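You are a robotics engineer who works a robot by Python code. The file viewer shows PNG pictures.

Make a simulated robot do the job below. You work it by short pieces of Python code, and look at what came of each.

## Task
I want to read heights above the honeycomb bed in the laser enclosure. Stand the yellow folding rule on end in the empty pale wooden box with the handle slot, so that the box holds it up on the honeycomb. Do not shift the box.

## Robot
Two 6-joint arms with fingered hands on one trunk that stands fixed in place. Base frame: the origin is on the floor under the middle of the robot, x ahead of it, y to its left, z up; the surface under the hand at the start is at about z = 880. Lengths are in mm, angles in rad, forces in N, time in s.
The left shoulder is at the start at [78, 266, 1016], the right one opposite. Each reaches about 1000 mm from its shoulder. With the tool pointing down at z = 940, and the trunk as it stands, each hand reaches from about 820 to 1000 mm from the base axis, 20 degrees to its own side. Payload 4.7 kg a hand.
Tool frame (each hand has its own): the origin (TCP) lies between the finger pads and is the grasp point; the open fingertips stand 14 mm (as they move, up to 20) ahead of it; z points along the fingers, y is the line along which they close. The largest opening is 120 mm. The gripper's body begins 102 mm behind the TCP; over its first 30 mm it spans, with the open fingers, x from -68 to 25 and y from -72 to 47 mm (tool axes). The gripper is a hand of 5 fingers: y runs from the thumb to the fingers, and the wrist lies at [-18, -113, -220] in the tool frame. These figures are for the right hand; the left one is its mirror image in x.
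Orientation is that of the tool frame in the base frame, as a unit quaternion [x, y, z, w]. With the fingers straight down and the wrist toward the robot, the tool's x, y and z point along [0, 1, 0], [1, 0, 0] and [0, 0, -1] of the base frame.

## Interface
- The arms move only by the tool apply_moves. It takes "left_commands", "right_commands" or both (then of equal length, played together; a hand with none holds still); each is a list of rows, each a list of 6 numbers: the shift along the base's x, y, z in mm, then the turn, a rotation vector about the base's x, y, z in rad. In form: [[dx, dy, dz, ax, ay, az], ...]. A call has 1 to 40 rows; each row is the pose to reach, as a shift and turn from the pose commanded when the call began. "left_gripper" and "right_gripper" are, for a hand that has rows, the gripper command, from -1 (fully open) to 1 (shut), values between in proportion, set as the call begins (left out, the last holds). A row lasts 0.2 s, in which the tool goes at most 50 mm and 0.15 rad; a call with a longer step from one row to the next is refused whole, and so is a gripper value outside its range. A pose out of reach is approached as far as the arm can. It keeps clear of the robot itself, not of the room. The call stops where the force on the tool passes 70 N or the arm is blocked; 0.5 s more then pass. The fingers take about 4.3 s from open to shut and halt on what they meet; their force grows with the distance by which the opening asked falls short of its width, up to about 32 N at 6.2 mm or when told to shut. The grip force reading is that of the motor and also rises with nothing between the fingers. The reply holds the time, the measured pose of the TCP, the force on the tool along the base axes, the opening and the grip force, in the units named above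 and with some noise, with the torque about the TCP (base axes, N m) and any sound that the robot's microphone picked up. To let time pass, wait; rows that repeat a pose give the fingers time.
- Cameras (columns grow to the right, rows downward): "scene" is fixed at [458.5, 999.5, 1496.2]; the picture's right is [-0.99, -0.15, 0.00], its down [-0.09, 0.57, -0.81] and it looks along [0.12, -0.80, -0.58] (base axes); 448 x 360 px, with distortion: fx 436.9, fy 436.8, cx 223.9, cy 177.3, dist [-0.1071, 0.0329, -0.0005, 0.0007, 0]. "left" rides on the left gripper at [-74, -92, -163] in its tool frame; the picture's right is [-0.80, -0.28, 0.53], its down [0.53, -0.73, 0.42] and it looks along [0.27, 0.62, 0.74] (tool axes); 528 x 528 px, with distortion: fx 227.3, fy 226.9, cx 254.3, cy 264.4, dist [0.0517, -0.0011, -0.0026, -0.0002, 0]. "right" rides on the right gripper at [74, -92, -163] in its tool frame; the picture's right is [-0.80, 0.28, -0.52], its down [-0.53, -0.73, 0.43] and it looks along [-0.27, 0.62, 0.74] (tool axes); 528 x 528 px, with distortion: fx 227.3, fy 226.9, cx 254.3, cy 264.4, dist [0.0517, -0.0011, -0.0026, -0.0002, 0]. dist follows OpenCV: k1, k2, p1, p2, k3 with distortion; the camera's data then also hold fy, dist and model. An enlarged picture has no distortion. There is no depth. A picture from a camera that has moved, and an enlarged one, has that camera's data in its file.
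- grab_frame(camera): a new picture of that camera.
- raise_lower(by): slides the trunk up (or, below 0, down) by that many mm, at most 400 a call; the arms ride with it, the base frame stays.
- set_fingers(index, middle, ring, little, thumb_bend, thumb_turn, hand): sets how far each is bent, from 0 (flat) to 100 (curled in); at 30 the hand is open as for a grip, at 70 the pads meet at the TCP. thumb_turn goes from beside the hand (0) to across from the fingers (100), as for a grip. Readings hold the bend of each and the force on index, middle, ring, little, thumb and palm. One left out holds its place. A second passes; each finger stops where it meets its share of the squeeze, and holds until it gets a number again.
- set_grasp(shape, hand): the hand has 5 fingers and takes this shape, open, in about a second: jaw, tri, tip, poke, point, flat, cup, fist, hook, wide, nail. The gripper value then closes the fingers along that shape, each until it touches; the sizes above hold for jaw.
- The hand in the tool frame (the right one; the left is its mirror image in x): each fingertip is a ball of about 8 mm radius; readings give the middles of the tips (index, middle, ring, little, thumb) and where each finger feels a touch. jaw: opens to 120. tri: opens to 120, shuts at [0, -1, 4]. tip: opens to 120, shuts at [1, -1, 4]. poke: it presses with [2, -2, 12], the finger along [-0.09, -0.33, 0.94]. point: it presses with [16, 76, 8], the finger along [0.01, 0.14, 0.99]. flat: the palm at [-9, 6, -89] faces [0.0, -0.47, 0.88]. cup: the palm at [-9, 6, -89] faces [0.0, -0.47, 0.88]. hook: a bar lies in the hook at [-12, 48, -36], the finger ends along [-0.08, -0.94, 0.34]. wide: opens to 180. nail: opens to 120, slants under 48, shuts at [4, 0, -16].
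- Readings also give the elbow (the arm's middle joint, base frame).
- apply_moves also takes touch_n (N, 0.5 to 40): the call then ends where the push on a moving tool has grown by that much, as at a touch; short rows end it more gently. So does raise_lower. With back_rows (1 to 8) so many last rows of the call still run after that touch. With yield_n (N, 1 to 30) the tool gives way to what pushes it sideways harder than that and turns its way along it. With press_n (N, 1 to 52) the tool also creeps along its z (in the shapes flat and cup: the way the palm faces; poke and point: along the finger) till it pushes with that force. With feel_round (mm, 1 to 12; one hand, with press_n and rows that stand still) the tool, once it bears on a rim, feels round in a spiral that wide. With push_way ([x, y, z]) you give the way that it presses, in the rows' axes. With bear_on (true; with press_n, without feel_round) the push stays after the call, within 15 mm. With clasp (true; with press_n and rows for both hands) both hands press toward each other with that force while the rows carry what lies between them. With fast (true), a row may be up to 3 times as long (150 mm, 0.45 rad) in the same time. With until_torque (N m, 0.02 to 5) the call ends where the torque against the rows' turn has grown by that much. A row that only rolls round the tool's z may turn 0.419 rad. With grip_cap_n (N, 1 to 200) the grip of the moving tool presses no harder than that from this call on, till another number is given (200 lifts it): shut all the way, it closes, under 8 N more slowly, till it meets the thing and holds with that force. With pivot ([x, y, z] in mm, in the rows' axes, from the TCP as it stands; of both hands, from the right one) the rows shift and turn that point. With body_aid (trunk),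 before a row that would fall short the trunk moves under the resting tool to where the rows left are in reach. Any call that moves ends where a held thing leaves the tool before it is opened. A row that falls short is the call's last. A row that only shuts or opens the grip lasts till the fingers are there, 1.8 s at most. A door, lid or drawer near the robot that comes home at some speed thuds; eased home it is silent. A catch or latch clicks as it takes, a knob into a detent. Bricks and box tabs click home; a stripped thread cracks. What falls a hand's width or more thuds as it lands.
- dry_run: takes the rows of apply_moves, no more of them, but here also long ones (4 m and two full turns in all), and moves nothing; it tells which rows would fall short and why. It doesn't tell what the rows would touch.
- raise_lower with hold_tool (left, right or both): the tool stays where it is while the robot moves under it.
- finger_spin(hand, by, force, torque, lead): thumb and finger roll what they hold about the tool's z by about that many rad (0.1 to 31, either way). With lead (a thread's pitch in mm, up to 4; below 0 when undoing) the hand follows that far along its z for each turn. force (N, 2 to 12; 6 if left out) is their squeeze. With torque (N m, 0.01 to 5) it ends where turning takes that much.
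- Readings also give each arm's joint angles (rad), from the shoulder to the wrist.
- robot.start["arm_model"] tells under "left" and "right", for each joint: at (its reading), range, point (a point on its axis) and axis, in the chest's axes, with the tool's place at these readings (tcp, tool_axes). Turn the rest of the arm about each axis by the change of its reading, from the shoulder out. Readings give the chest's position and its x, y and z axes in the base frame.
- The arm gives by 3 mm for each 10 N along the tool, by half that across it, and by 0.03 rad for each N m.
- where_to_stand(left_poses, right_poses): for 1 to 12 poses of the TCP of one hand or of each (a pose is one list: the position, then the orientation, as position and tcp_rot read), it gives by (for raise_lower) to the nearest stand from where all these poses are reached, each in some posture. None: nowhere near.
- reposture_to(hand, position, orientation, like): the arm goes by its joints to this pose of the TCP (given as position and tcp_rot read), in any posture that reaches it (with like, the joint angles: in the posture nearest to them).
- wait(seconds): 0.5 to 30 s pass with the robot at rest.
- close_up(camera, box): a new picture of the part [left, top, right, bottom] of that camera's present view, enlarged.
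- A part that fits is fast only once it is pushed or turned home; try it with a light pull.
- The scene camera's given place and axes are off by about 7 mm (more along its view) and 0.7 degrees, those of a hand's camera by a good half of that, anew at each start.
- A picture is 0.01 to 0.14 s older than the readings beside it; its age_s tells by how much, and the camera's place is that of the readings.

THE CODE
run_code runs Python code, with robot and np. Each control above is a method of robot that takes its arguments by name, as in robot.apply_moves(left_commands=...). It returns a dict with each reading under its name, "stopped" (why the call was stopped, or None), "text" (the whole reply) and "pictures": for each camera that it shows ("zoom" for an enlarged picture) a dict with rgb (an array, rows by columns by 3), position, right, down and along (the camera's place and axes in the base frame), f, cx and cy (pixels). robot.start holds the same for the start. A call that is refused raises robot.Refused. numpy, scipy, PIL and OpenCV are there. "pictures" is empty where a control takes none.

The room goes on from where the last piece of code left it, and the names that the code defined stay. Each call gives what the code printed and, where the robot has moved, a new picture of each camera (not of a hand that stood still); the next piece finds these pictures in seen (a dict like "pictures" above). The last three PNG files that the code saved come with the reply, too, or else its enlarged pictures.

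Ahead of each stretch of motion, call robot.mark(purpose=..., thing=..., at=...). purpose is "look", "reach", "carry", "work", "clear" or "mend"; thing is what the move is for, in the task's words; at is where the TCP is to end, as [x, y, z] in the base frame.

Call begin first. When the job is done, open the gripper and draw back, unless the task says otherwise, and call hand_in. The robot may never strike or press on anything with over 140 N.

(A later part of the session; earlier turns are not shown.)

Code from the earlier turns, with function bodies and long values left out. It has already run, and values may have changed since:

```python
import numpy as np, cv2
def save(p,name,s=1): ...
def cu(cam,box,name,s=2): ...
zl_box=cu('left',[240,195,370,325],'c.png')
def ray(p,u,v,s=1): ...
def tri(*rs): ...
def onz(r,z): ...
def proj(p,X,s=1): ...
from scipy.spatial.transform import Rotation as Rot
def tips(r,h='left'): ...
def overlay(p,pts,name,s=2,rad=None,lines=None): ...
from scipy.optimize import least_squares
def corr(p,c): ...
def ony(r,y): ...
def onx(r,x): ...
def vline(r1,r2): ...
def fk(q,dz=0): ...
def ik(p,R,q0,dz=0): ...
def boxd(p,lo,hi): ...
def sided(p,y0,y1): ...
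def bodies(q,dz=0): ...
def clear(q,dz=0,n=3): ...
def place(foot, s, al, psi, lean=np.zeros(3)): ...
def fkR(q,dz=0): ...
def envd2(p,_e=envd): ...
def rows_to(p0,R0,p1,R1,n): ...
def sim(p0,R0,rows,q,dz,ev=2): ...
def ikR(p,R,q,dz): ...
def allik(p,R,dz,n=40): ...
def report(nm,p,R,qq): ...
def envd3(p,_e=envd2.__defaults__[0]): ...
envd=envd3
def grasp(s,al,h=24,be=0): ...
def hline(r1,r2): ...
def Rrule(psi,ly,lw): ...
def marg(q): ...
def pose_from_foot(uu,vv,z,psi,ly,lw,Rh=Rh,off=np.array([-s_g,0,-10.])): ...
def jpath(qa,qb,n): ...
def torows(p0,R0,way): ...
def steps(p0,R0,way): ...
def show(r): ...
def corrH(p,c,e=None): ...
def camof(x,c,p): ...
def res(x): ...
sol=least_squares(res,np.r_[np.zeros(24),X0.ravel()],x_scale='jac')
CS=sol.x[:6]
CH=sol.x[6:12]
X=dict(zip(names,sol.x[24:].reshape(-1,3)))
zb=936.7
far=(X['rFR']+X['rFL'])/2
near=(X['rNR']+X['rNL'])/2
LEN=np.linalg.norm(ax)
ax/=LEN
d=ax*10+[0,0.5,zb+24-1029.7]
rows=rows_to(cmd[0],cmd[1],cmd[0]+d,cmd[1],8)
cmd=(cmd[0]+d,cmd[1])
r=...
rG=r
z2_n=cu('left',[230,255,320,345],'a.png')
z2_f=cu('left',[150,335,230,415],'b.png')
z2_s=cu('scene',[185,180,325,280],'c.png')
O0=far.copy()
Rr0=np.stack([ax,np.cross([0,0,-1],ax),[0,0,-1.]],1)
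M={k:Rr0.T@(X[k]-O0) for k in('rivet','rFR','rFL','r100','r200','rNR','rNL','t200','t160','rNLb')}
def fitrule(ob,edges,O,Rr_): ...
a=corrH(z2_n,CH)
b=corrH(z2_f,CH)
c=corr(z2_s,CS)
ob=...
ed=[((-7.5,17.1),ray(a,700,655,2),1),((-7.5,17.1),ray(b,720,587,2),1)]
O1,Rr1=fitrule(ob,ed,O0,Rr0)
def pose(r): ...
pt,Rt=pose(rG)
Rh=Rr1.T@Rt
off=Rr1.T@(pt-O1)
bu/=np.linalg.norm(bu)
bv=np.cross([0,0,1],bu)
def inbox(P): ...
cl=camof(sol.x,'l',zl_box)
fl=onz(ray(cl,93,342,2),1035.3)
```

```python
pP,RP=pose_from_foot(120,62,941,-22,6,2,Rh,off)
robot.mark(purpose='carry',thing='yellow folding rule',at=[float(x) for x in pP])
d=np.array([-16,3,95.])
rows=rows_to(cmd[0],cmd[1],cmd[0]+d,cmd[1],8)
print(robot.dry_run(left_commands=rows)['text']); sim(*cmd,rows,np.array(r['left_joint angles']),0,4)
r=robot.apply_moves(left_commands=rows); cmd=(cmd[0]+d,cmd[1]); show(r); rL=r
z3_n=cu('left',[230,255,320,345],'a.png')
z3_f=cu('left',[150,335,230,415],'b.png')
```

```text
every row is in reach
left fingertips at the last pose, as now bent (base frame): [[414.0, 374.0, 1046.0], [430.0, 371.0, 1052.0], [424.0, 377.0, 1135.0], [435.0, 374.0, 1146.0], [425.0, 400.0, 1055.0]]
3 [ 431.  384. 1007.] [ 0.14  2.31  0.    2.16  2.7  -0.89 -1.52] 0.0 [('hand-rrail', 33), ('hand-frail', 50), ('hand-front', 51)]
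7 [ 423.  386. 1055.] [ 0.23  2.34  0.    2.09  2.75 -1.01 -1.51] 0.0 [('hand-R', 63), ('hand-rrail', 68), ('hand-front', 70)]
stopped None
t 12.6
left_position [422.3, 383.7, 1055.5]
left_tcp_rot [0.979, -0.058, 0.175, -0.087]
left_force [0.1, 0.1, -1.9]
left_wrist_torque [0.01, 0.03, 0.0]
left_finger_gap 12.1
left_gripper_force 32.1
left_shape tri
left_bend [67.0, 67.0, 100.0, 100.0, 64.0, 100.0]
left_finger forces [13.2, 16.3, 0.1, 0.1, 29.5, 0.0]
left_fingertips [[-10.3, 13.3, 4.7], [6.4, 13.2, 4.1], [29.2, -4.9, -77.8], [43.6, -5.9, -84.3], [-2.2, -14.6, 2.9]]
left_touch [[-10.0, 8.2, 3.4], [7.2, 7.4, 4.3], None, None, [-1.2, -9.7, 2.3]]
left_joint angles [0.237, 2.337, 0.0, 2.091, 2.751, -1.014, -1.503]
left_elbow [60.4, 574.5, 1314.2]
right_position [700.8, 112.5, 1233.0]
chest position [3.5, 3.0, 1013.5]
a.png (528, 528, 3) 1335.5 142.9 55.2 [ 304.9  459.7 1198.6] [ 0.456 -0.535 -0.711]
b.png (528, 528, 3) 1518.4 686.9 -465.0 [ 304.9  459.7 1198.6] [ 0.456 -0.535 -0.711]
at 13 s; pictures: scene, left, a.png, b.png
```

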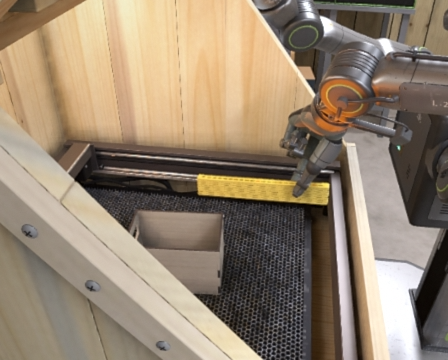

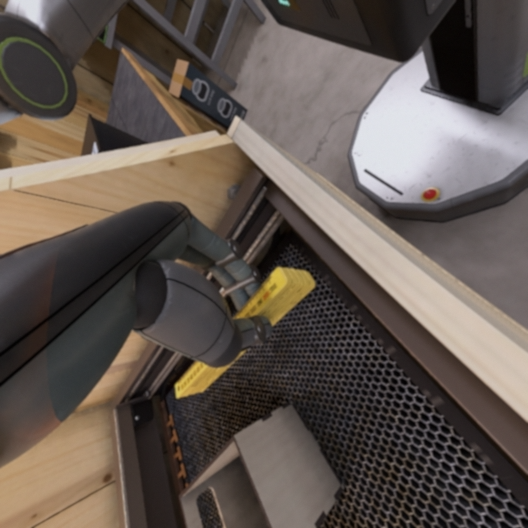

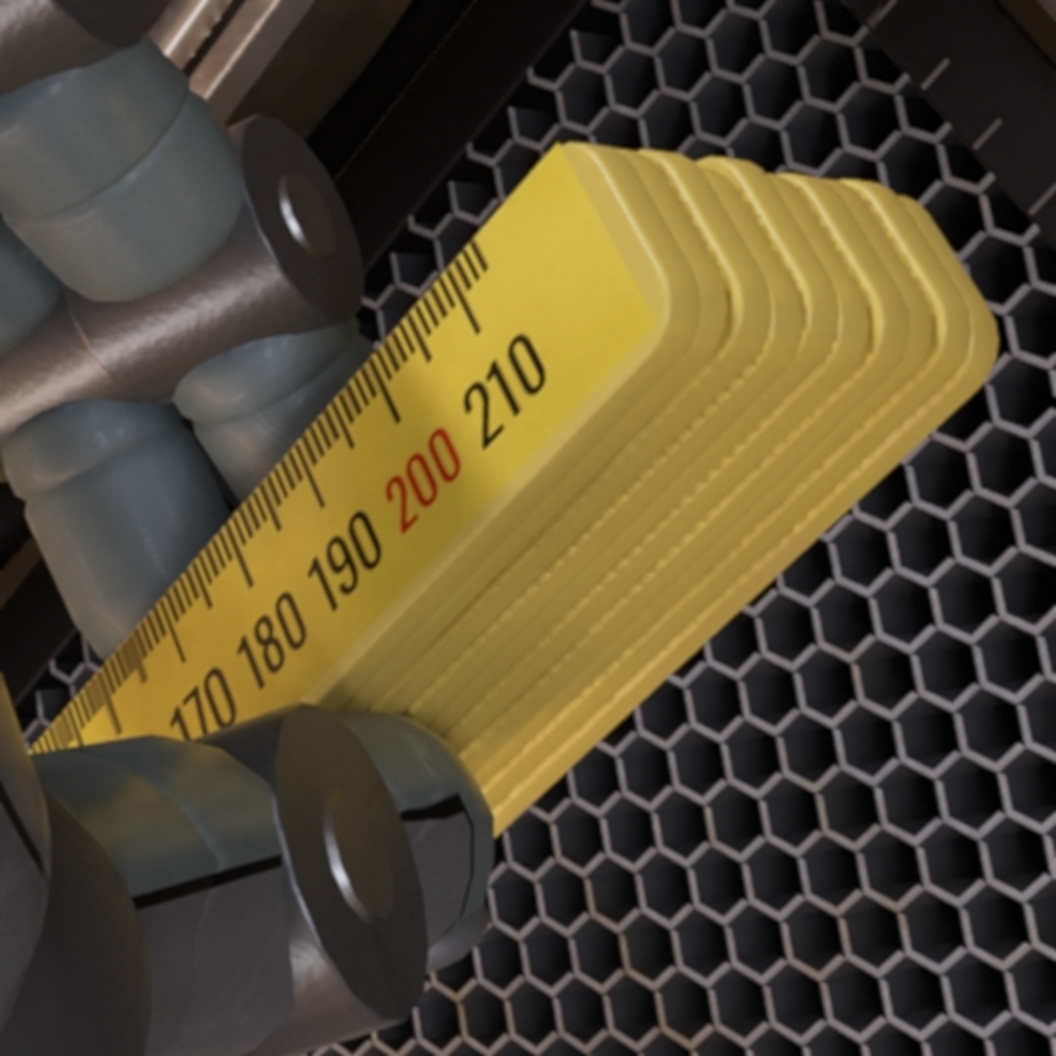

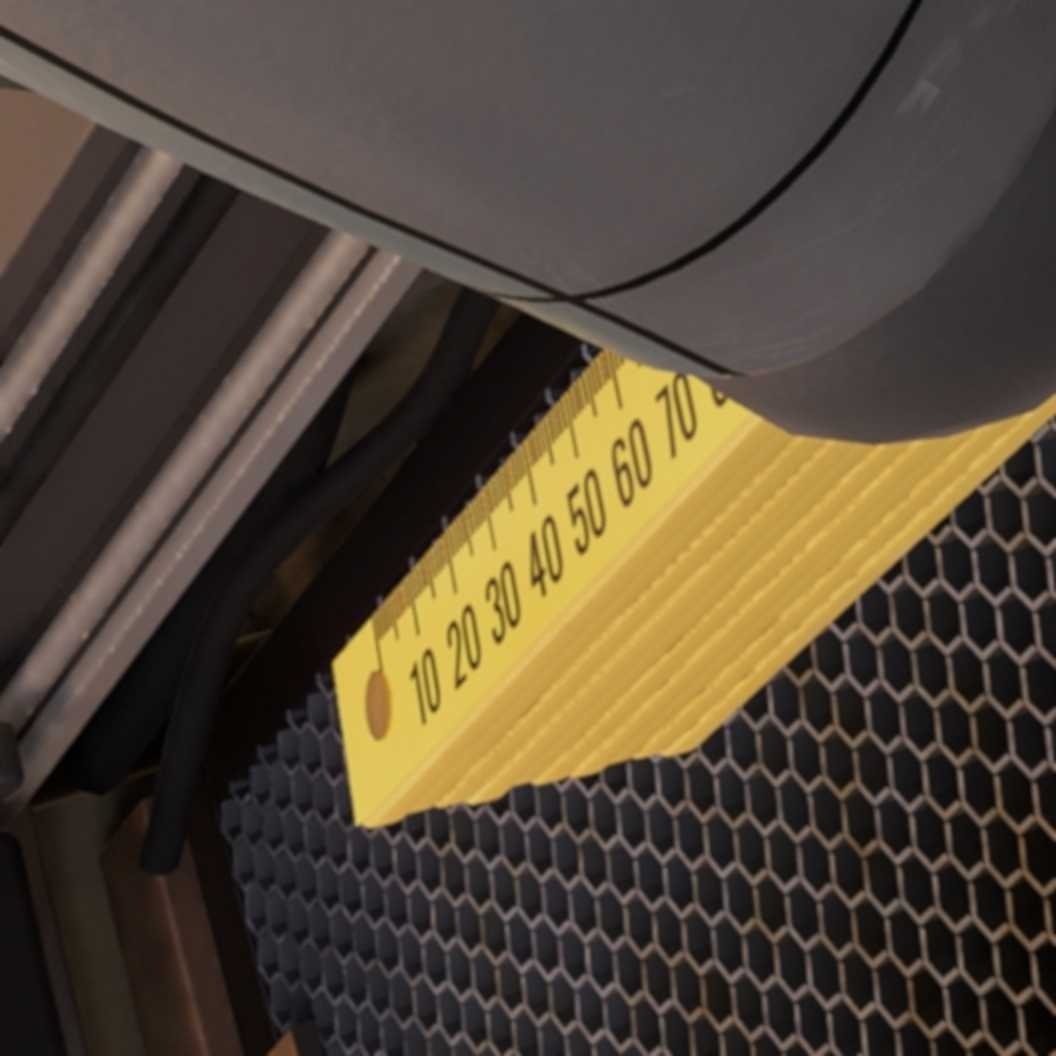

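```python
a=corrH(z3_n,CH); b=corrH(z3_f,CH)
ob=[('rNR',ray(a,561,143,2),1),('rNL',ray(a,655,327,2),1),('r200',ray(a,424,479,2),1),('t200',ray(a,397,421,2),1),('t160',ray(a,118,733,2),1),
('rivet',ray(b,378,705,2),1),('rFR',ray(b,332,662,2),1),('rFL',ray(b,355,822,2),1)]
ed=[((-7.5,17.1),ray(a,750,600,2),1),((-7.5,17.1),ray(b,870,587,2),1)]
pt,Rt=pose(rL); O2,Rr2=fitrule(ob,ed,pt-Rt@Rh.T@off,Rt@Rh.T)
Rh2=Rr2.T@Rt; off2=Rr2.T@(pt-O2); print(O2,Rh2,off2,np.degrees(Rot.from_matrix(Rh2@Rh.T).as_rotvec()))
Rh,off=Rh2,off2
RP_=np.array([[x,y,z] for x in np.linspace(-229,0,12) for y in(-7.5,7.5) for z in(-17.2,17.2)])
def rulepts(p,R): Rr_=R@Rh.T; return p+(RP_-off)@Rr_.T
def ruleclear(p,R):
    L={}
    for x in rulepts(p,R):
        for k,d in envd(x).items(): L[k]=min(L.get(k,1e9),d)
    return [(k,round(v)) for k,v in sorted(L.items(),key=lambda a:a[1])[:2]]
for nm,uu,vv,ly in(('L',118,62,6),('R',120,30,-6)):
  for psi in(-15,-20,-25,-30,-35,-40):
    p,R=pose_from_foot(uu,vv,941,psi,ly,1,Rh,off); q,e=ik(p,R,[0,2.4,0,1.8,1.5,-.4,2.2]); print(nm,psi,q.round(2),round(e,1),fk(q)[2][5].round())
```

```text
fit max res 0.3
[ 600.845  375.842 1034.309] [[ 0.916 -0.01   0.401]
 [ 0.034  0.998 -0.053]
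 [-0.399  0.062  0.915]] [-179.673    1.978  -10.128] [-0.018  3.623  1.961]
L -15 [-0.07  2.32  0.    2.    0.88 -0.6   3.  ] 1.7 [ 422.  513. 1206.]
L -20 [-0.05  2.25  0.    1.97  0.91 -0.53  2.86] 0.0 [ 423.  531. 1204.]
L -25 [-0.03  2.2   0.    1.93  1.02 -0.46  2.67] 0.0 [ 424.  551. 1204.]
L -30 [-0.02  2.16  0.    1.88  1.18 -0.37  2.43] 0.0 [ 427.  571. 1204.]
L -35 [-0.05  2.15  0.    1.82  1.47 -0.28  2.1 ] 0.0 [ 433.  591. 1204.]
L -40 [-0.1   2.17  0.    1.75  2.03 -0.2   1.52] 0.0 [ 439.  610. 1204.]
R -15 [-0.04  2.44  0.    2.12  0.8  -0.64  3.  ] 32.3 [ 406.  460. 1216.]
R -20 [-0.02  2.35  0.    2.13  0.69 -0.63  3.  ] 22.3 [ 401.  473. 1202.]
R -25 [-0.02  2.3   0.    2.12  0.62 -0.59  3.  ] 12.2 [ 401.  484. 1193.]
R -30 [-0.03  2.26  0.    2.1   0.55 -0.53  3.  ] 2.9 [ 405.  497. 1186.]
R -35 [ 0.    2.18  0.    2.07  0.6  -0.45  2.85] 0.0 [ 407.  516. 1184.]
R -40 [ 0.05  2.09  0.    2.02  0.79 -0.37  2.57] 0.0 [ 410.  538. 1184.]
at 13 s; pictures: none, as the robot has not moved
```

```python
qL,_=ik(*cmd,np.array(rL['left_joint angles']))
pH,RH=pose_from_foot(112,52,1058,-27,4,2,Rh,off); qH,e=ik(pH,RH,[0,2.4,0,1.8,1.5,-.4,2.2]); print(pH,qH,e)
ss=lambda t:(lambda u:u*u*(3-2*u))(np.clip(t,0,1))
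n=31
tt=np.arange(1,n+1)/n
# turning progress: slow start, steady middle, soft end
w=ss(tt/0.3)*ss((1.02-tt)/0.18); prog=np.cumsum(w)/w.sum()
z0=rulepts(*cmd)[:,2].min(); zH=rulepts(pH,RH)[:,2].min()
wayC=[]; q=qL
for t,a in zip(tt,prog):
    qn=qL*(1-a)+qH*a; p,R,J=fk(qn)
    zt=z0+(1078-z0)*ss(t/0.24)+(zH-1078)*ss((t-0.6)/0.4)
    p=p+[0,0,zt-rulepts(p,R)[:,2].min()]
    for it in range(8):
        q,e=ik(p,R,qn); p[0]-=(q[1]-qn[1])*110
    wayC.append((p,R)); q,e=ik(p,R,qn)
    print(round(a,2),p.round(),'foot',(p-R@Rh.T@off).round(),q.round(2),round(e,1),clear(q,0,2),ruleclear(p,R))
print(steps(*cmd,wayC)); rowsC=torows(*cmd,wayC); print(robot.dry_run(left_commands=rowsC)['text'])
```

```text
[ 653.364  527.307 1237.341] [ 0.062  2.383  0.     1.753  1.683 -0.421  2.11 ] 2.8116992914425525e-13
0.0 [ 422.  386. 1058.] foot [ 601.  379. 1037.] [ 0.24  2.34  0.    2.08  2.75 -1.02 -1.5 ] 0.0 [('hand-R', 64), ('hand-rrail', 71)] [('frail', 10), ('front', 37)]
0.01 [ 420.  387. 1067.] foot [ 598.  383. 1045.] [ 0.26  2.34  0.    2.07  2.75 -1.04 -1.47] 0.0 [('hand-R', 65), ('hand-front', 77)] [('frail', 17), ('front', 35)]
0.02 [ 416.  389. 1079.] foot [ 595.  391. 1056.] [ 0.29  2.34  0.    2.05  2.75 -1.07 -1.42] 0.0 [('hand-R', 68), ('hand-front', 86)] [('frail', 30), ('front', 31)]
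0.03 [ 412.  393. 1093.] foot [ 590.  405. 1069.] [ 0.32  2.34  0.    2.03  2.74 -1.1  -1.35] 0.0 [('hand-R', 72), ('hand-front', 96)] [('front', 27), ('box', 40)]
0.06 [ 408.  398. 1107.] foot [ 584.  424. 1080.] [ 0.36  2.34  0.    2.01  2.72 -1.13 -1.25] 0.0 [('hand-R', 78), ('hand-front', 107)] [('front', 29), ('box', 34)]
0.09 [ 406.  403. 1119.] foot [ 578.  447. 1090.] [ 0.38  2.34  0.    1.99  2.7  -1.15 -1.14] 0.0 [('hand-R', 85), ('hand-front', 116)] [('box', 37), ('front', 38)]
0.12 [ 408.  410. 1128.] foot [ 573.  473. 1095.] [ 0.4   2.34  0.    1.97  2.67 -1.15 -1.01] 0.0 [('hand-R', 93), ('hand-front', 124)] [('box', 41), ('front', 47)]
0.16 [ 413.  416. 1132.] foot [ 569.  500. 1096.] [ 0.39  2.35  0.    1.95  2.63 -1.14 -0.88] 0.0 [('hand-R', 102), ('hand-front', 128)] [('box', 42), ('front', 54)]
0.2 [ 420.  423. 1136.] foot [ 563.  525. 1095.] [ 0.39  2.35  0.    1.94  2.58 -1.12 -0.74] 0.0 [('hand-R', 112), ('wrist-lid', 131)] [('box', 42), ('front', 63)]
0.24 [ 428.  428. 1140.] foot [ 555.  548. 1095.] [ 0.38  2.35  0.    1.93  2.54 -1.1  -0.6 ] 0.0 [('hand-R', 122), ('wrist-lid', 128)] [('box', 42), ('front', 74)]
0.28 [ 436.  434. 1145.] foot [ 546.  567. 1095.] [ 0.38  2.35  0.    1.91  2.5  -1.08 -0.46] 0.0 [('wrist-lid', 125), ('hand-R', 134)] [('box', 42), ('front', 87)]
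0.32 [ 444.  439. 1151.] foot [ 537.  583. 1095.] [ 0.38  2.35  0.    1.89  2.46 -1.06 -0.32] 0.0 [('wrist-lid', 122), ('fore-lid', 134)] [('box', 47), ('front', 102)]
0.37 [ 453.  443. 1158.] foot [ 527.  595. 1095.] [ 0.37  2.36  0.    1.88  2.43 -1.04 -0.18] 0.0 [('wrist-lid', 118), ('fore-lid', 130)] [('box', 52), ('front', 118)]
0.41 [ 462.  448. 1165.] foot [ 518.  604. 1095.] [ 0.37  2.36  0.    1.86  2.39 -1.02 -0.05] 0.0 [('wrist-lid', 115), ('fore-lid', 127)] [('box', 58), ('front', 136)]
0.45 [ 471.  453. 1173.] foot [ 510.  610. 1095.] [ 0.37  2.36  0.    1.85  2.35 -1.    0.09] 0.0 [('wrist-lid', 112), ('fore-lid', 124)] [('box', 63), ('frail', 145)]
0.49 [ 481.  457. 1182.] foot [ 503.  612. 1094.] [ 0.36  2.36  0.    1.83  2.32 -0.99  0.22] 0.0 [('wrist-lid', 109), ('fore-lid', 121)] [('box', 66), ('frail', 142)]
0.53 [ 491.  462. 1192.] foot [ 499.  612. 1094.] [ 0.36  2.37  0.    1.82  2.28 -0.97  0.36] 0.0 [('wrist-lid', 106), ('fore-lid', 118)] [('box', 69), ('frail', 139)]
0.57 [ 502.  467. 1202.] foot [ 497.  610. 1093.] [ 0.36  2.37  0.    1.8   2.25 -0.94  0.49] 0.0 [('wrist-lid', 103), ('hand-roof', 112)] [('box', 69), ('frail', 138)]
0.61 [ 513.  472. 1212.] foot [ 497.  605. 1093.] [ 0.35  2.37  0.    1.79  2.22 -0.92  0.62] 0.0 [('wrist-lid', 100), ('hand-roof', 104)] [('box', 67), ('frail', 140)]
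0.66 [ 525.  477. 1221.] foot [ 501.  599. 1091.] [ 0.34  2.37  0.    1.77  2.18 -0.89  0.76] 0.0 [('hand-roof', 96), ('wrist-lid', 98)] [('box', 61), ('frail', 143)]
0.7 [ 539.  482. 1229.] foot [ 509.  591. 1088.] [ 0.32  2.37  0.    1.76  2.15 -0.85  0.89] 0.0 [('hand-roof', 90), ('wrist-lid', 97)] [('box', 52), ('roof', 139)]
0.74 [ 553.  488. 1235.] foot [ 520.  582. 1085.] [ 0.3   2.37  0.    1.75  2.11 -0.81  1.03] 0.0 [('hand-roof', 85), ('cam-lid', 90)] [('box', 41), ('roof', 126)]
0.78 [ 569.  494. 1240.] foot [ 535.  572. 1082.] [ 0.28  2.38  0.    1.75  2.07 -0.76  1.17] 0.0 [('cam-lid', 79), ('hand-roof', 82)] [('box', 36), ('roof', 115)]
0.82 [ 585.  500. 1244.] foot [ 553.  561. 1078.] [ 0.25  2.38  0.    1.74  2.03 -0.7   1.32] 0.0 [('cam-lid', 70), ('hand-roof', 80)] [('box', 33), ('roof', 108)]
0.86 [ 601.  506. 1246.] foot [ 573.  550. 1073.] [ 0.21  2.38  0.    1.74  1.97 -0.64  1.47] 0.0 [('cam-lid', 63), ('hand-roof', 81)] [('box', 31), ('roof', 105)]
0.9 [ 617.  512. 1246.] foot [ 595.  539. 1069.] [ 0.17  2.38  0.    1.74  1.91 -0.58  1.64] 0.0 [('cam-lid', 58), ('hand-roof', 85)] [('box', 28), ('roof', 105)]
0.94 [ 632.  518. 1244.] foot [ 616.  528. 1065.] [ 0.13  2.38  0.    1.74  1.84 -0.52  1.81] 0.0 [('cam-lid', 57), ('cam-roof', 80)] [('box', 26), ('roof', 106)]
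0.97 [ 643.  523. 1242.] foot [ 633.  520. 1062.] [ 0.1   2.38  0.    1.75  1.77 -0.47  1.95] 0.0 [('cam-lid', 57), ('cam-roof', 74)] [('box', 24), ('roof', 108)]
0.99 [ 650.  526. 1239.] foot [ 644.  515. 1060.] [ 0.08  2.38  0.    1.75  1.72 -0.44  2.05] 0.0 [('cam-lid', 58), ('cam-roof', 70)] [('box', 22), ('roof', 111)]
1.0 [ 653.  527. 1238.] foot [ 649.  513. 1058.] [ 0.06  2.38  0.    1.75  1.69 -0.42  2.1 ] 0.0 [('cam-lid', 59), ('cam-roof', 69)] [('box', 21), ('roof', 112)]
1.0 [ 653.  527. 1237.] foot [ 650.  513. 1058.] [ 0.06  2.38  0.    1.75  1.68 -0.42  2.11] 0.0 [('cam-lid', 60), ('cam-roof', 69)] [('box', 21), ('roof', 113)]
(np.float64(17.494040120423538), 0.1407934271987463)
every row is in reach
left fingertips at the last pose, as now bent (base frame): [[666.0, 534.0, 1244.0], [660.0, 537.0, 1229.0], [579.0, 564.0, 1244.0], [567.0, 568.0, 1234.0], [648.0, 511.0, 1239.0]]
at 13 s; pictures: scene
```

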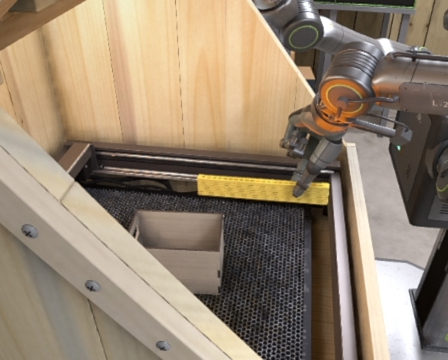

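```python
pP,RP=pose_from_foot(120,62,941,-28,6,1,Rh,off)
robot.mark(purpose='carry',thing='yellow folding rule',at=[float(x) for x in pP])
r=robot.apply_moves(left_commands=rowsC); cmd=(wayC[-1][0].copy(),wayC[-1][1].copy()); show(r); rH=r
print(pose(r)[0]-cmd[0],Rot.from_matrix(pose(r)[1]@cmd[1].T).as_rotvec())
z4_n=cu('left',[230,255,320,345],'a.png')
z4_f=cu('left',[150,335,230,415],'b.png')
z4_s=cu('scene',[70,60,250,260],'c.png',2.5)
```

```text
stopped None
t 19.2
left_position [652.1, 526.5, 1237.2]
left_tcp_rot [0.207, 0.82, -0.165, 0.508]
left_force [0.2, 0.5, -2.4]
left_wrist_torque [0.02, 0.01, 0.0]
left_finger_gap 11.5
left_gripper_force 32.2
left_shape tri
left_bend [69.0, 68.0, 100.0, 100.0, 64.0, 100.0]
left_finger forces [12.0, 17.0, 0.1, 0.0, 28.8, 0.1]
left_fingertips [[-9.8, 11.9, 4.2], [9.2, 11.8, 4.2], [29.2, -4.9, -77.8], [43.6, -5.9, -84.3], [0.2, -15.9, 2.8]]
left_touch [[-10.0, 6.4, 4.4], [9.2, 6.7, 3.5], None, None, [0.8, -9.8, 3.1]]
left_joint angles [0.079, 2.372, 0.0, 1.761, 1.663, -0.435, 2.121]
left_elbow [87.1, 564.9, 1324.4]
right_position [700.8, 112.6, 1233.0]
chest position [3.8, 3.4, 1013.5]
[-1.262 -0.807 -0.146] [ 0.003  0.001 -0.   ]
a.png (528, 528, 3) 1335.5 142.9 55.2 [ 512.6  513.3 1379.3] [ 0.773  0.224 -0.594]
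b.png (528, 528, 3) 1518.4 686.9 -465.0 [ 512.6  513.3 1379.3] [ 0.773  0.224 -0.594]
c.png (358, 448, 3) 767.5 338.9 210.3 [ 458.5  999.5 1496.2] [ 0.12  -0.805 -0.581]
at 19 s; pictures: scene, left, a.png, b.png, c.png
```

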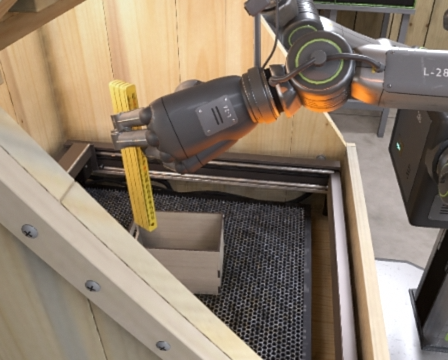

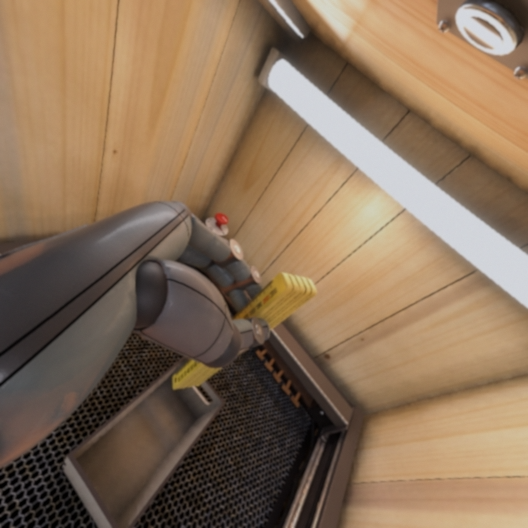

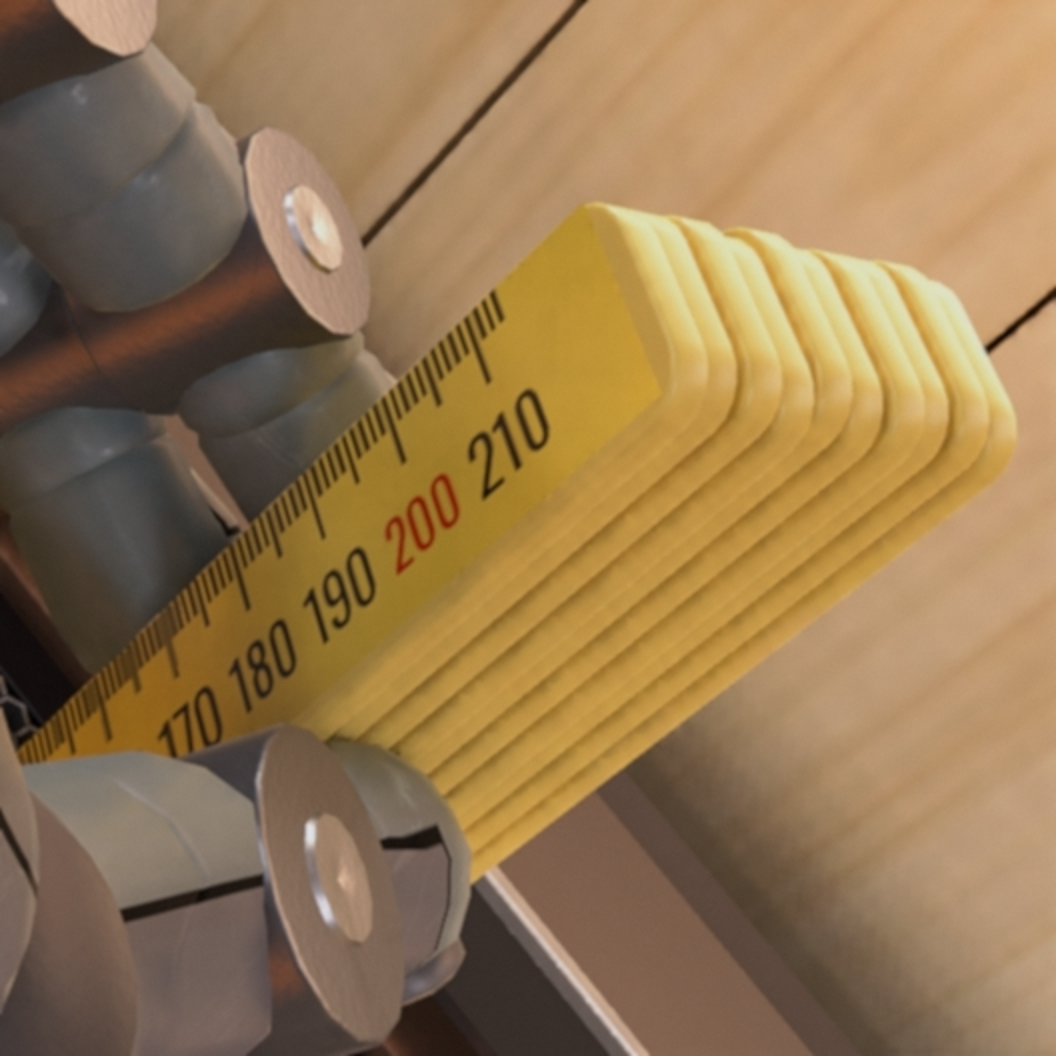

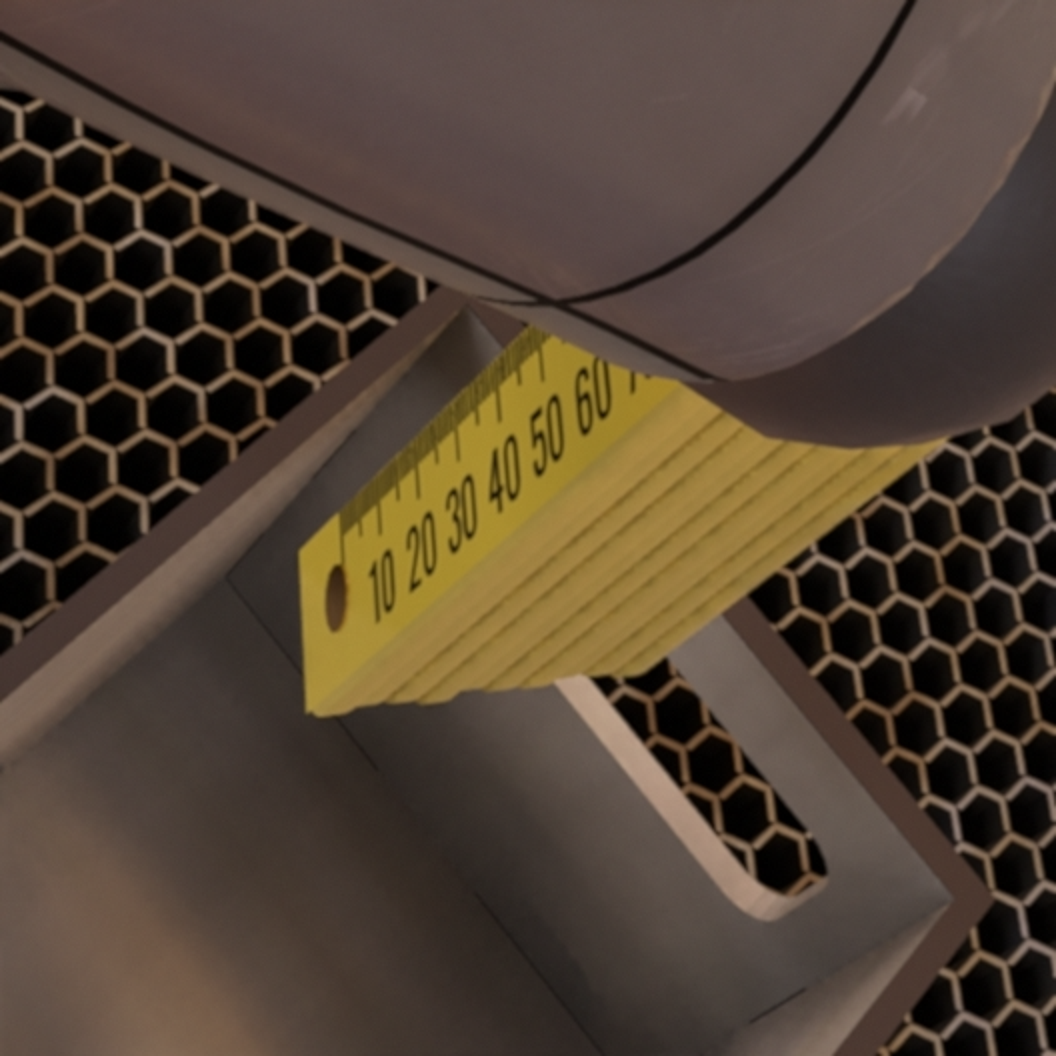

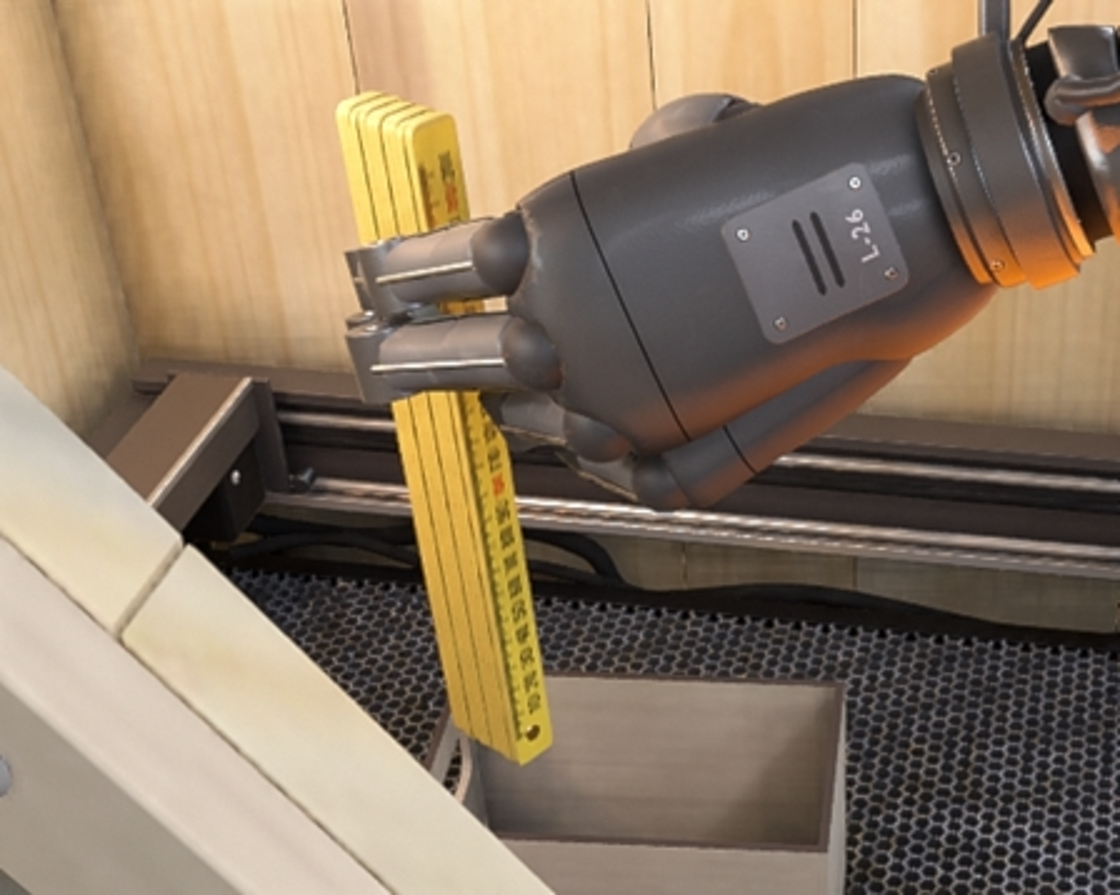

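```python
a=corrH(z4_n,CH); b=corrH(z4_f,CH); c=corr(z4_s,CS)
ob=[('rNR',ray(a,587,203,2),1),('rNL',ray(a,662,395,2),1),('r200',ray(a,422,524,2),1),('t200',ray(a,403,462,2),1),('t160',ray(a,109,740,2),1),
('rivet',ray(b,336,598,2),1),('rFR',ray(b,299,551,2),1),('rFL',ray(b,306,711,2),1)]
ed=[((-7.5,17.1),ray(a,750,674,2),1),((-7.5,17.1),ray(b,800,557,2),1)]
pt,Rt=pose(rH); O3,Rr3=fitrule(ob,ed,pt-Rt@Rh.T@off,Rt@Rh.T); print(O3,Rr3)
O3,Rr3=fitrule(ob+[('rivet',ray(c,533,733,2.5),.6),('rFR',ray(c,520,765,2.5),.6),('r100',ray(c,500,486,2.5),.6),('r200',ray(c,451,200,2.5),.4)],ed,O3,Rr3); print(O3,Rr3,inbox(O3))
Rh3=Rr3.T@Rt; off3=Rr3.T@(pt-O3); print(off3,np.degrees(Rot.from_matrix(Rh3@Rh.T).as_rotvec())); Rh,off=Rh3,off3
print('inner corners now',inbox([onz(ray(b,467,307,2),1035.3),onz(ray(b,950,902,2),1035.3),onz(ray(b,993,898,2),1035.3)]))
for u,v,u2,v2 in[(467,307,93,342),(950,902,393,96),(226,578,288,523)]:
    x,e=tri(ray(b,u,v,2),ray(cl,u2,v2,2)); print(inbox(x),e)
def rimcut(p,R,z=1035.3):
    Rr_=R@Rh.T; O=p-Rr_@off; out=[]
    for y in(-7.5,7.5):
        for w in(-17.2,17.2):
            c=O+Rr_@[0,y,w]; out.append(c+Rr_[:,0]*(z-c[2])/Rr_[2,0])
    B=inbox(out); return 143.7-B[:,0].max(),87.1-B[:,1].max()
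for psi in(-22,-26,-30):
  for lw in(0,2,4):
    p,R=pose_from_foot(118,62,941,psi,6.5,lw,Rh,off); g=rimcut(p,R); p=p+bu*(g[0]-3)+bv*(g[1]-2.5)
    q,e=ik(p,R,[0,2.4,0,1.8,1.5,-.4,2.2]); print(psi,lw,inbox(p-R@Rh.T@off),q.round(2),round(e,1),fk(q)[2][5].round())
```

```text
fit max res 0.27
[ 653.43   521.153 1057.342] [[-0.043  0.523  0.851]
 [ 0.016  0.852 -0.523]
 [-0.999 -0.009 -0.045]]
fit max res 0.74
[ 653.095  521.212 1057.441] [[-0.043  0.523  0.851]
 [ 0.016  0.852 -0.523]
 [-0.999 -0.009 -0.045]] [[ 115.688   60.277 1057.441]]
[-179.439    2.43   -11.754] [-4.439 -0.652 -3.581]
inner corners now [[ 146.279   85.165 1035.3  ]
 [ 145.614    1.696 1035.3  ]
 [ 149.564   -1.72  1035.3  ]]
[[ 147.753   86.516 1031.661]] [1.2, 1.2]
[[ 146.119    2.4   1033.718]] [1.0, 1.0]
[[146.533  85.707 938.694]] [0.9, 0.9]
-22 0 [[117.002  60.436 941.   ]] [-0.03  2.25  0.    1.98  0.97 -0.57  2.89] 0.0 [ 420.  529. 1206.]
-22 2 [[114.027  61.99  941.   ]] [-0.06  2.3   0.    1.95  1.04 -0.53  2.85] 0.0 [ 426.  527. 1214.]
-22 4 [[111.022  63.53  941.   ]] [-0.08  2.34  0.    1.93  1.11 -0.51  2.8 ] 0.0 [ 431.  525. 1221.]
-26 0 [[116.481  60.019 941.   ]] [-0.01  2.19  0.    1.95  1.05 -0.52  2.73] 0.0 [ 421.  545. 1206.]
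-26 2 [[113.618  61.773 941.   ]] [-0.04  2.25  0.    1.92  1.11 -0.48  2.7 ] 0.0 [ 426.  543. 1214.]
-26 4 [[110.725  63.513 941.   ]] [-0.07  2.3   0.    1.9   1.19 -0.46  2.65] 0.0 [ 432.  540. 1221.]
-30 0 [[116.077  59.722 941.   ]] [ 0.01  2.15  0.    1.91  1.16 -0.47  2.55] 0.0 [ 423.  561. 1206.]
-30 2 [[113.341  61.667 941.   ]] [-0.03  2.21  0.    1.89  1.23 -0.43  2.52] 0.0 [ 428.  558. 1214.]
-30 4 [[110.575  63.599 941.   ]] [-0.07  2.27  0.    1.87  1.31 -0.4   2.47] 0.0 [ 433.  555. 1221.]
at 19 s; pictures: none, as the robot has not moved
```

```python
UW,VW=145.0,85.8
def rimcut(p,R,z=1035.0):
    Rr_=R@Rh.T; O=p-Rr_@off; out=[]
    for y in(-7.5,7.5):
        for w in(-17.2,17.2):
            c=O+Rr_@[0,y,w]; out.append(c+Rr_[:,0]*(z-c[2])/Rr_[2,0])
    B=inbox(out); return UW-B[:,0].max(),VW-B[:,1].max()
p,R=pose_from_foot(118,62,940.5,-28,6.5,1,Rh,off); g=rimcut(p,R); pP=p+bu*(g[0]-2)+bv*(g[1]-2); RP=R
p1=pP+[0,0,12]-bu*2-bv*2
# measured -> commanded
dp=p1-pt; dR=RP@Rt.T
rows=rows_to(cmd[0],cmd[1],cmd[0]+dp,dR@cmd[1],11)
print(dp,rimcut(p1,RP)); sim(*cmd,rows,np.array(rH['left_joint angles']),0,3); txt=robot.dry_run(left_commands=rows)['text']; print(txt)
if txt.startswith('every'):
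    robot.mark(purpose='carry',thing='yellow folding rule',at=[float(x) for x in pP])
    r=robot.apply_moves(left_commands=rows); cmd=(cmd[0]+dp,dR@cmd[1]); show(r); rD=r
    print(pose(r)[0]-p1,Rot.from_matrix(pose(r)[1]@RP.T).as_rotvec())
    z5_n=cu('left',[230,255,320,345],'a.png')
    z5_f=cu('left',[140,320,280,460],'b.png')
    z5_s=cu('scene',[120,200,240,300],'c.png')
```

```text
[   3.736   16.487 -106.513] (np.float64(4.929529747099593), np.float64(5.024656034601023))
2 [ 654.  530. 1218.] [ 0.06  2.35  0.    1.79  1.58 -0.43  2.21] 0.0 [('cam-roof', 73), ('cam-lid', 73), ('hand-roof', 114)]
5 [ 655.  537. 1177.] [ 0.03  2.29  0.    1.85  1.38 -0.45  2.41] 0.0 [('cam-roof', 92), ('cam-lid', 103), ('hand-box', 103)]
8 [ 657.  542. 1140.] [-0.01  2.24  0.    1.89  1.22 -0.45  2.57] 0.0 [('hand-box', 71), ('cam-roof', 117), ('wrist-front', 126)]
10 [ 657.  544. 1131.] [-0.02  2.23  0.    1.9   1.18 -0.46  2.61] 0.0 [('hand-box', 64), ('wrist-front', 119), ('fore-front', 123)]
every row is in reach
left fingertips at the last pose, as now bent (base frame): [[669.0, 551.0, 1137.0], [661.0, 552.0, 1120.0], [580.0, 577.0, 1136.0], [569.0, 578.0, 1126.0], [651.0, 527.0, 1132.0]]
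stopped None
t 22.7
left_position [657.1, 541.3, 1131.8]
left_tcp_rot [0.149, 0.823, -0.196, 0.513]
left_force [-0.6, -1.0, -2.2]
left_wrist_torque [0.05, -0.03, -0.01]
left_finger_gap 11.6
left_gripper_force 31.8
left_shape tri
left_bend [68.0, 70.0, 100.0, 100.0, 64.0, 100.0]
left_finger forces [13.5, 14.6, 0.0, 0.0, 28.0, 0.0]
left_fingertips [[-10.0, 13.3, 4.1], [10.9, 11.0, 3.6], [29.2, -4.9, -77.8], [43.6, -5.9, -84.3], [-1.2, -17.4, 2.7]]
left_touch [[-10.2, 7.2, 3.6], [9.8, 5.8, 3.8], None, None, [-1.4, -11.1, 3.2]]
left_joint angles [-0.002, 2.224, 0.0, 1.911, 1.176, -0.473, 2.611]
left_elbow [105.0, 605.7, 1271.4]
right_position [700.8, 112.6, 1233.0]
chest position [3.9, 3.5, 1013.5]
[ 1.264 -1.687  1.113] [-0.006 -0.001  0.002]
a.png (528, 528, 3) 1335.5 142.9 55.2 [ 520.1  535.5 1277.5] [ 0.741  0.208 -0.639]
b.png (528, 528, 3) 868.1 430.1 -204.8 [ 520.1  535.5 1277.5] [ 0.741  0.208 -0.639]
c.png (358, 448, 3) 1535.8 380.8 -79.8 [ 458.5  999.5 1496.2] [ 0.12  -0.805 -0.581]
at 23 s; pictures: scene, left, a.png, b.png, c.png
```

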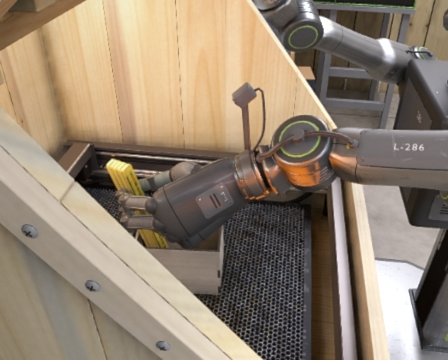

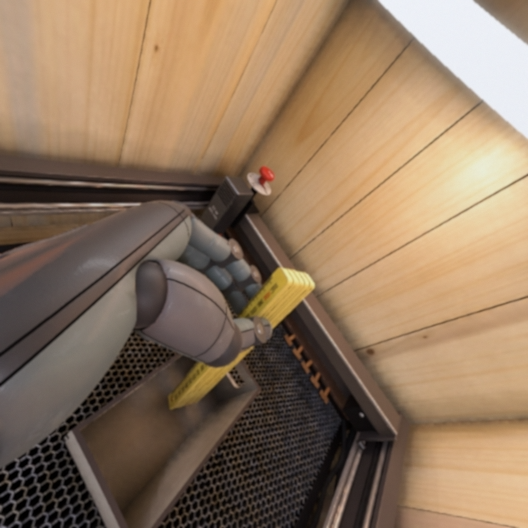

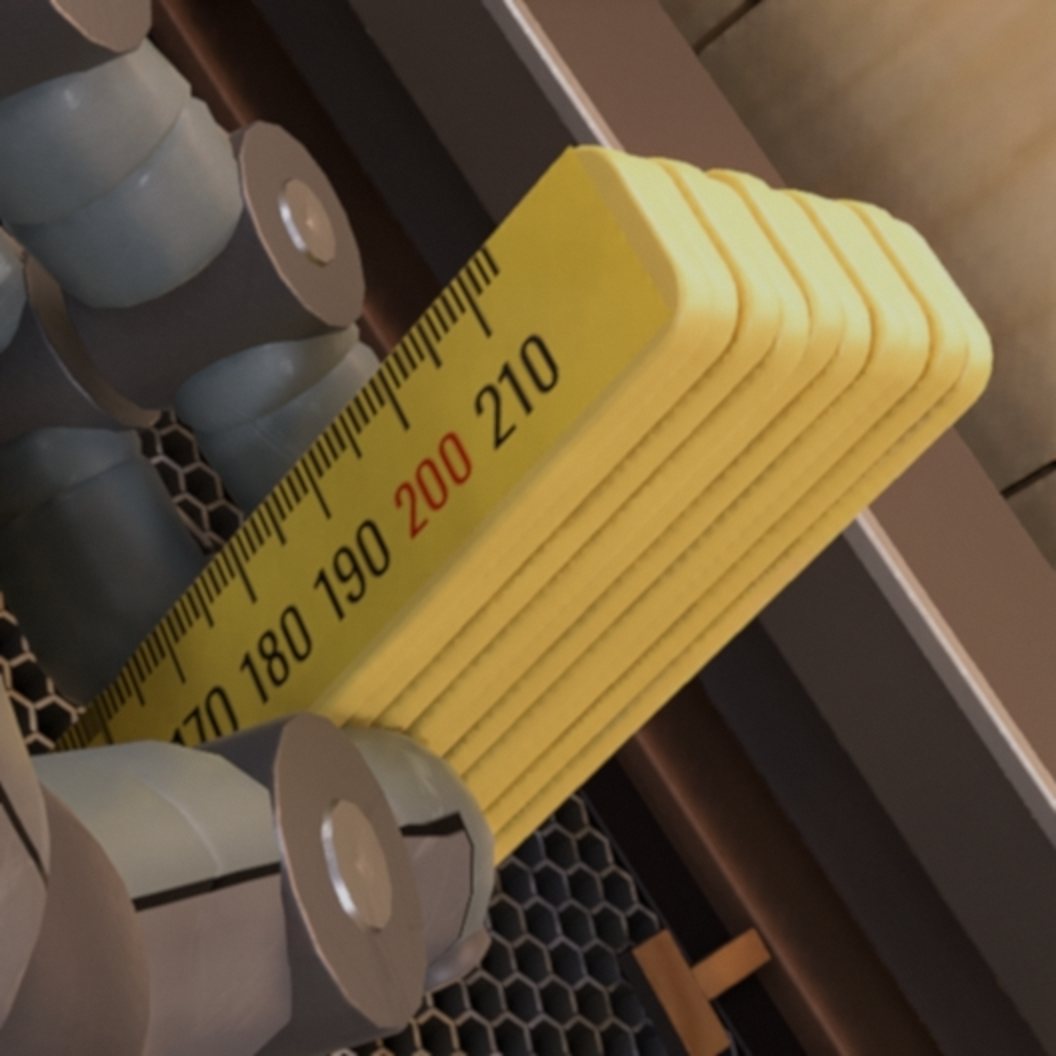

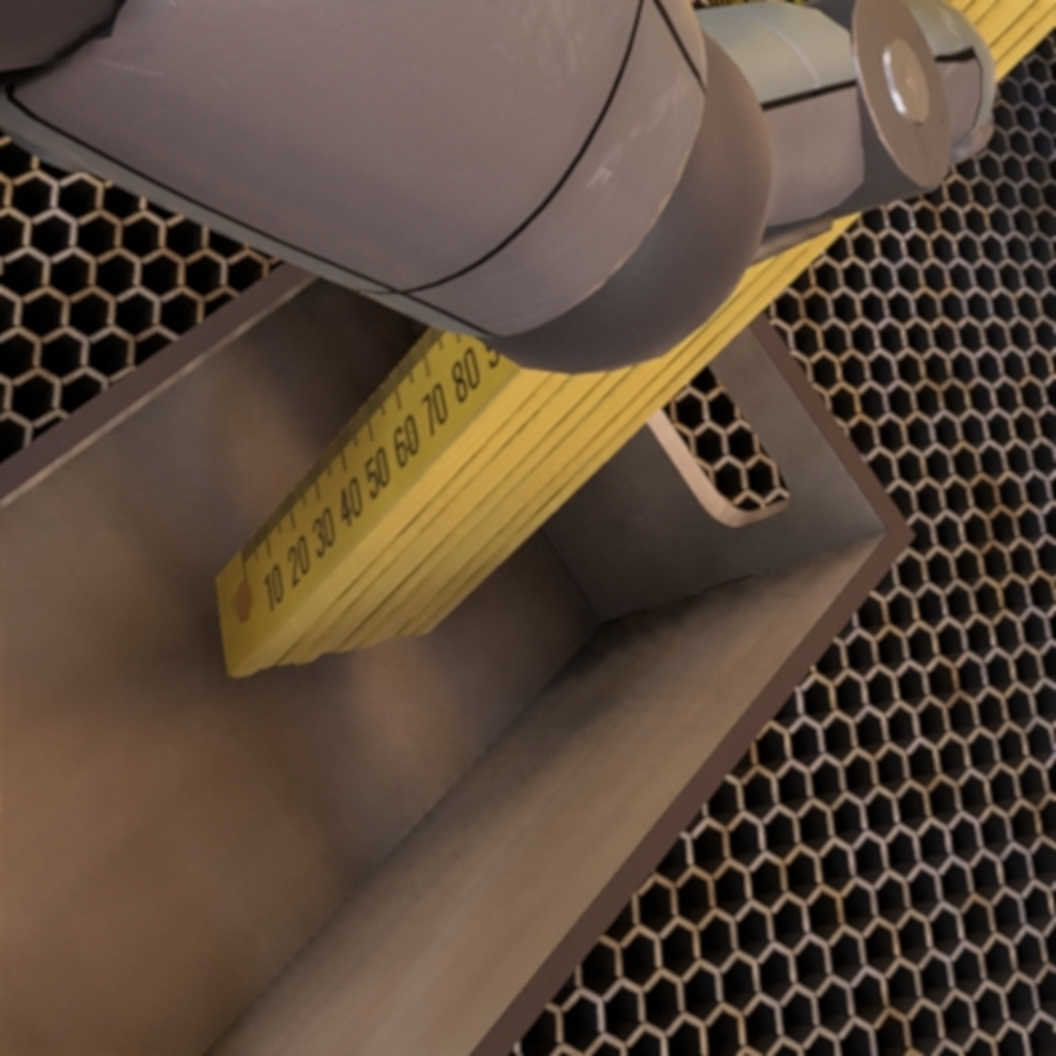

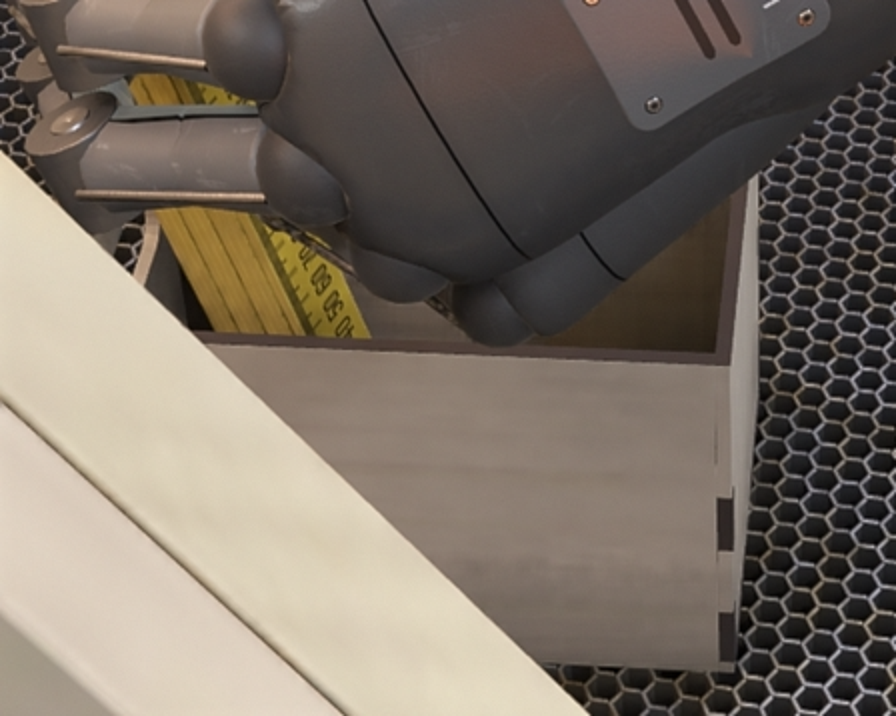

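```python
a=corrH(z5_n,CH); b=corrH(z5_f,CH); c=corr(z5_s,CS)
ob=[('rNR',ray(a,572,148,2),1),('rNL',ray(a,668,326,2),1),('r200',ray(a,434,484,2),1),('t200',ray(a,408,428,2),1),
('rivet',ray(b,243,601,2),1),('rFR',ray(b,215,579,2),1),('rFL',ray(b,229,674,2),1)]
ed=[((-7.5,17.1),ray(a,750,619,2),1),((-7.5,17.1),ray(b,600,468,2),1)]
pt,Rt=pose(rD); O4,Rr4=fitrule(ob,ed,pt-Rt@Rh.T@off,Rt@Rh.T); print(O4,Rr4,inbox(O4))
def leans(Rr_): return dict(psi=np.degrees(np.arctan2(Rr_[1,2],Rr_[0,2])).round(1),ly=np.degrees(np.arcsin(-Rr_[2,1])).round(1),lw=np.degrees(np.arcsin(-Rr_[2,2])).round(1),tilt=np.degrees(np.arccos(-Rr_[2,0])).round(1))
Rh4=Rr4.T@Rt; off4=Rr4.T@(pt-O4); print(off4,np.degrees(Rot.from_matrix(Rh4@Rh.T).as_rotvec()),leans(Rr4)); Rh,off=Rh4,off4
print('gaps',rimcut(pt,Rt),'lowest',rulepts(pt,Rt)[:,2].min())
print('box now',inbox([onz(ray(b,u,v,2),1035.3) for u,v in[(884,534),(916,537),(0,499),(300,283)]]))
x,e=tri(ray(b,603,622,2),ray(corrH(z4_f,CH),760,1016,2)); 
cor=onz(ray(b,884,534,2),1035.3); print('floor',onx(ray(b,603,622,2),cor[0]))
def ruleedges(O,Rr_): return [(O+Rr_@[0,y,w],O+Rr_@[-229,y,w]) for y in(-7.5,7.5) for w in(-17.2,17.2)]
z5_t=cu('scene',[95,150,195,260],'b.png')
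overlay(corr(z5_t,CS),None,'b.png',2.5,lines=ruleedges(O4,Rr4))
z6=cu('left',[140,320,280,460],'a.png')
```

```text
fit max res 0.36
[638.059 501.837 954.651] [[-0.159  0.398  0.904]
 [-0.185  0.887 -0.423]
 [-0.97  -0.234 -0.067]] [[ 98.875  42.423 954.651]]
[-182.13     1.091  -11.364] [ 3.321 -2.516  6.913] {'psi': np.float64(-25.1), 'ly': np.float64(13.5), 'lw': np.float64(3.8), 'tilt': np.float64(14.1)}
gaps (np.float64(12.682627386705377), np.float64(14.205619842637944)) lowest 951.7420775900736
box now [[ 142.566    4.189 1035.3  ]
 [ 146.95     0.057 1035.3  ]
 [  46.693   87.628 1035.3  ]
 [  89.293   87.277 1035.3  ]]
floor [685.194 467.75  942.731]
b.png (358, 448, 3) 1404.4 480.5 88.5 [ 458.5  999.5 1496.2] [ 0.12  -0.805 -0.581]
a.png (528, 528, 3) 868.1 430.1 -204.8 [ 520.1  535.5 1277.5] [ 0.741  0.208 -0.639]
at 23 s; pictures: b.png, a.png
```

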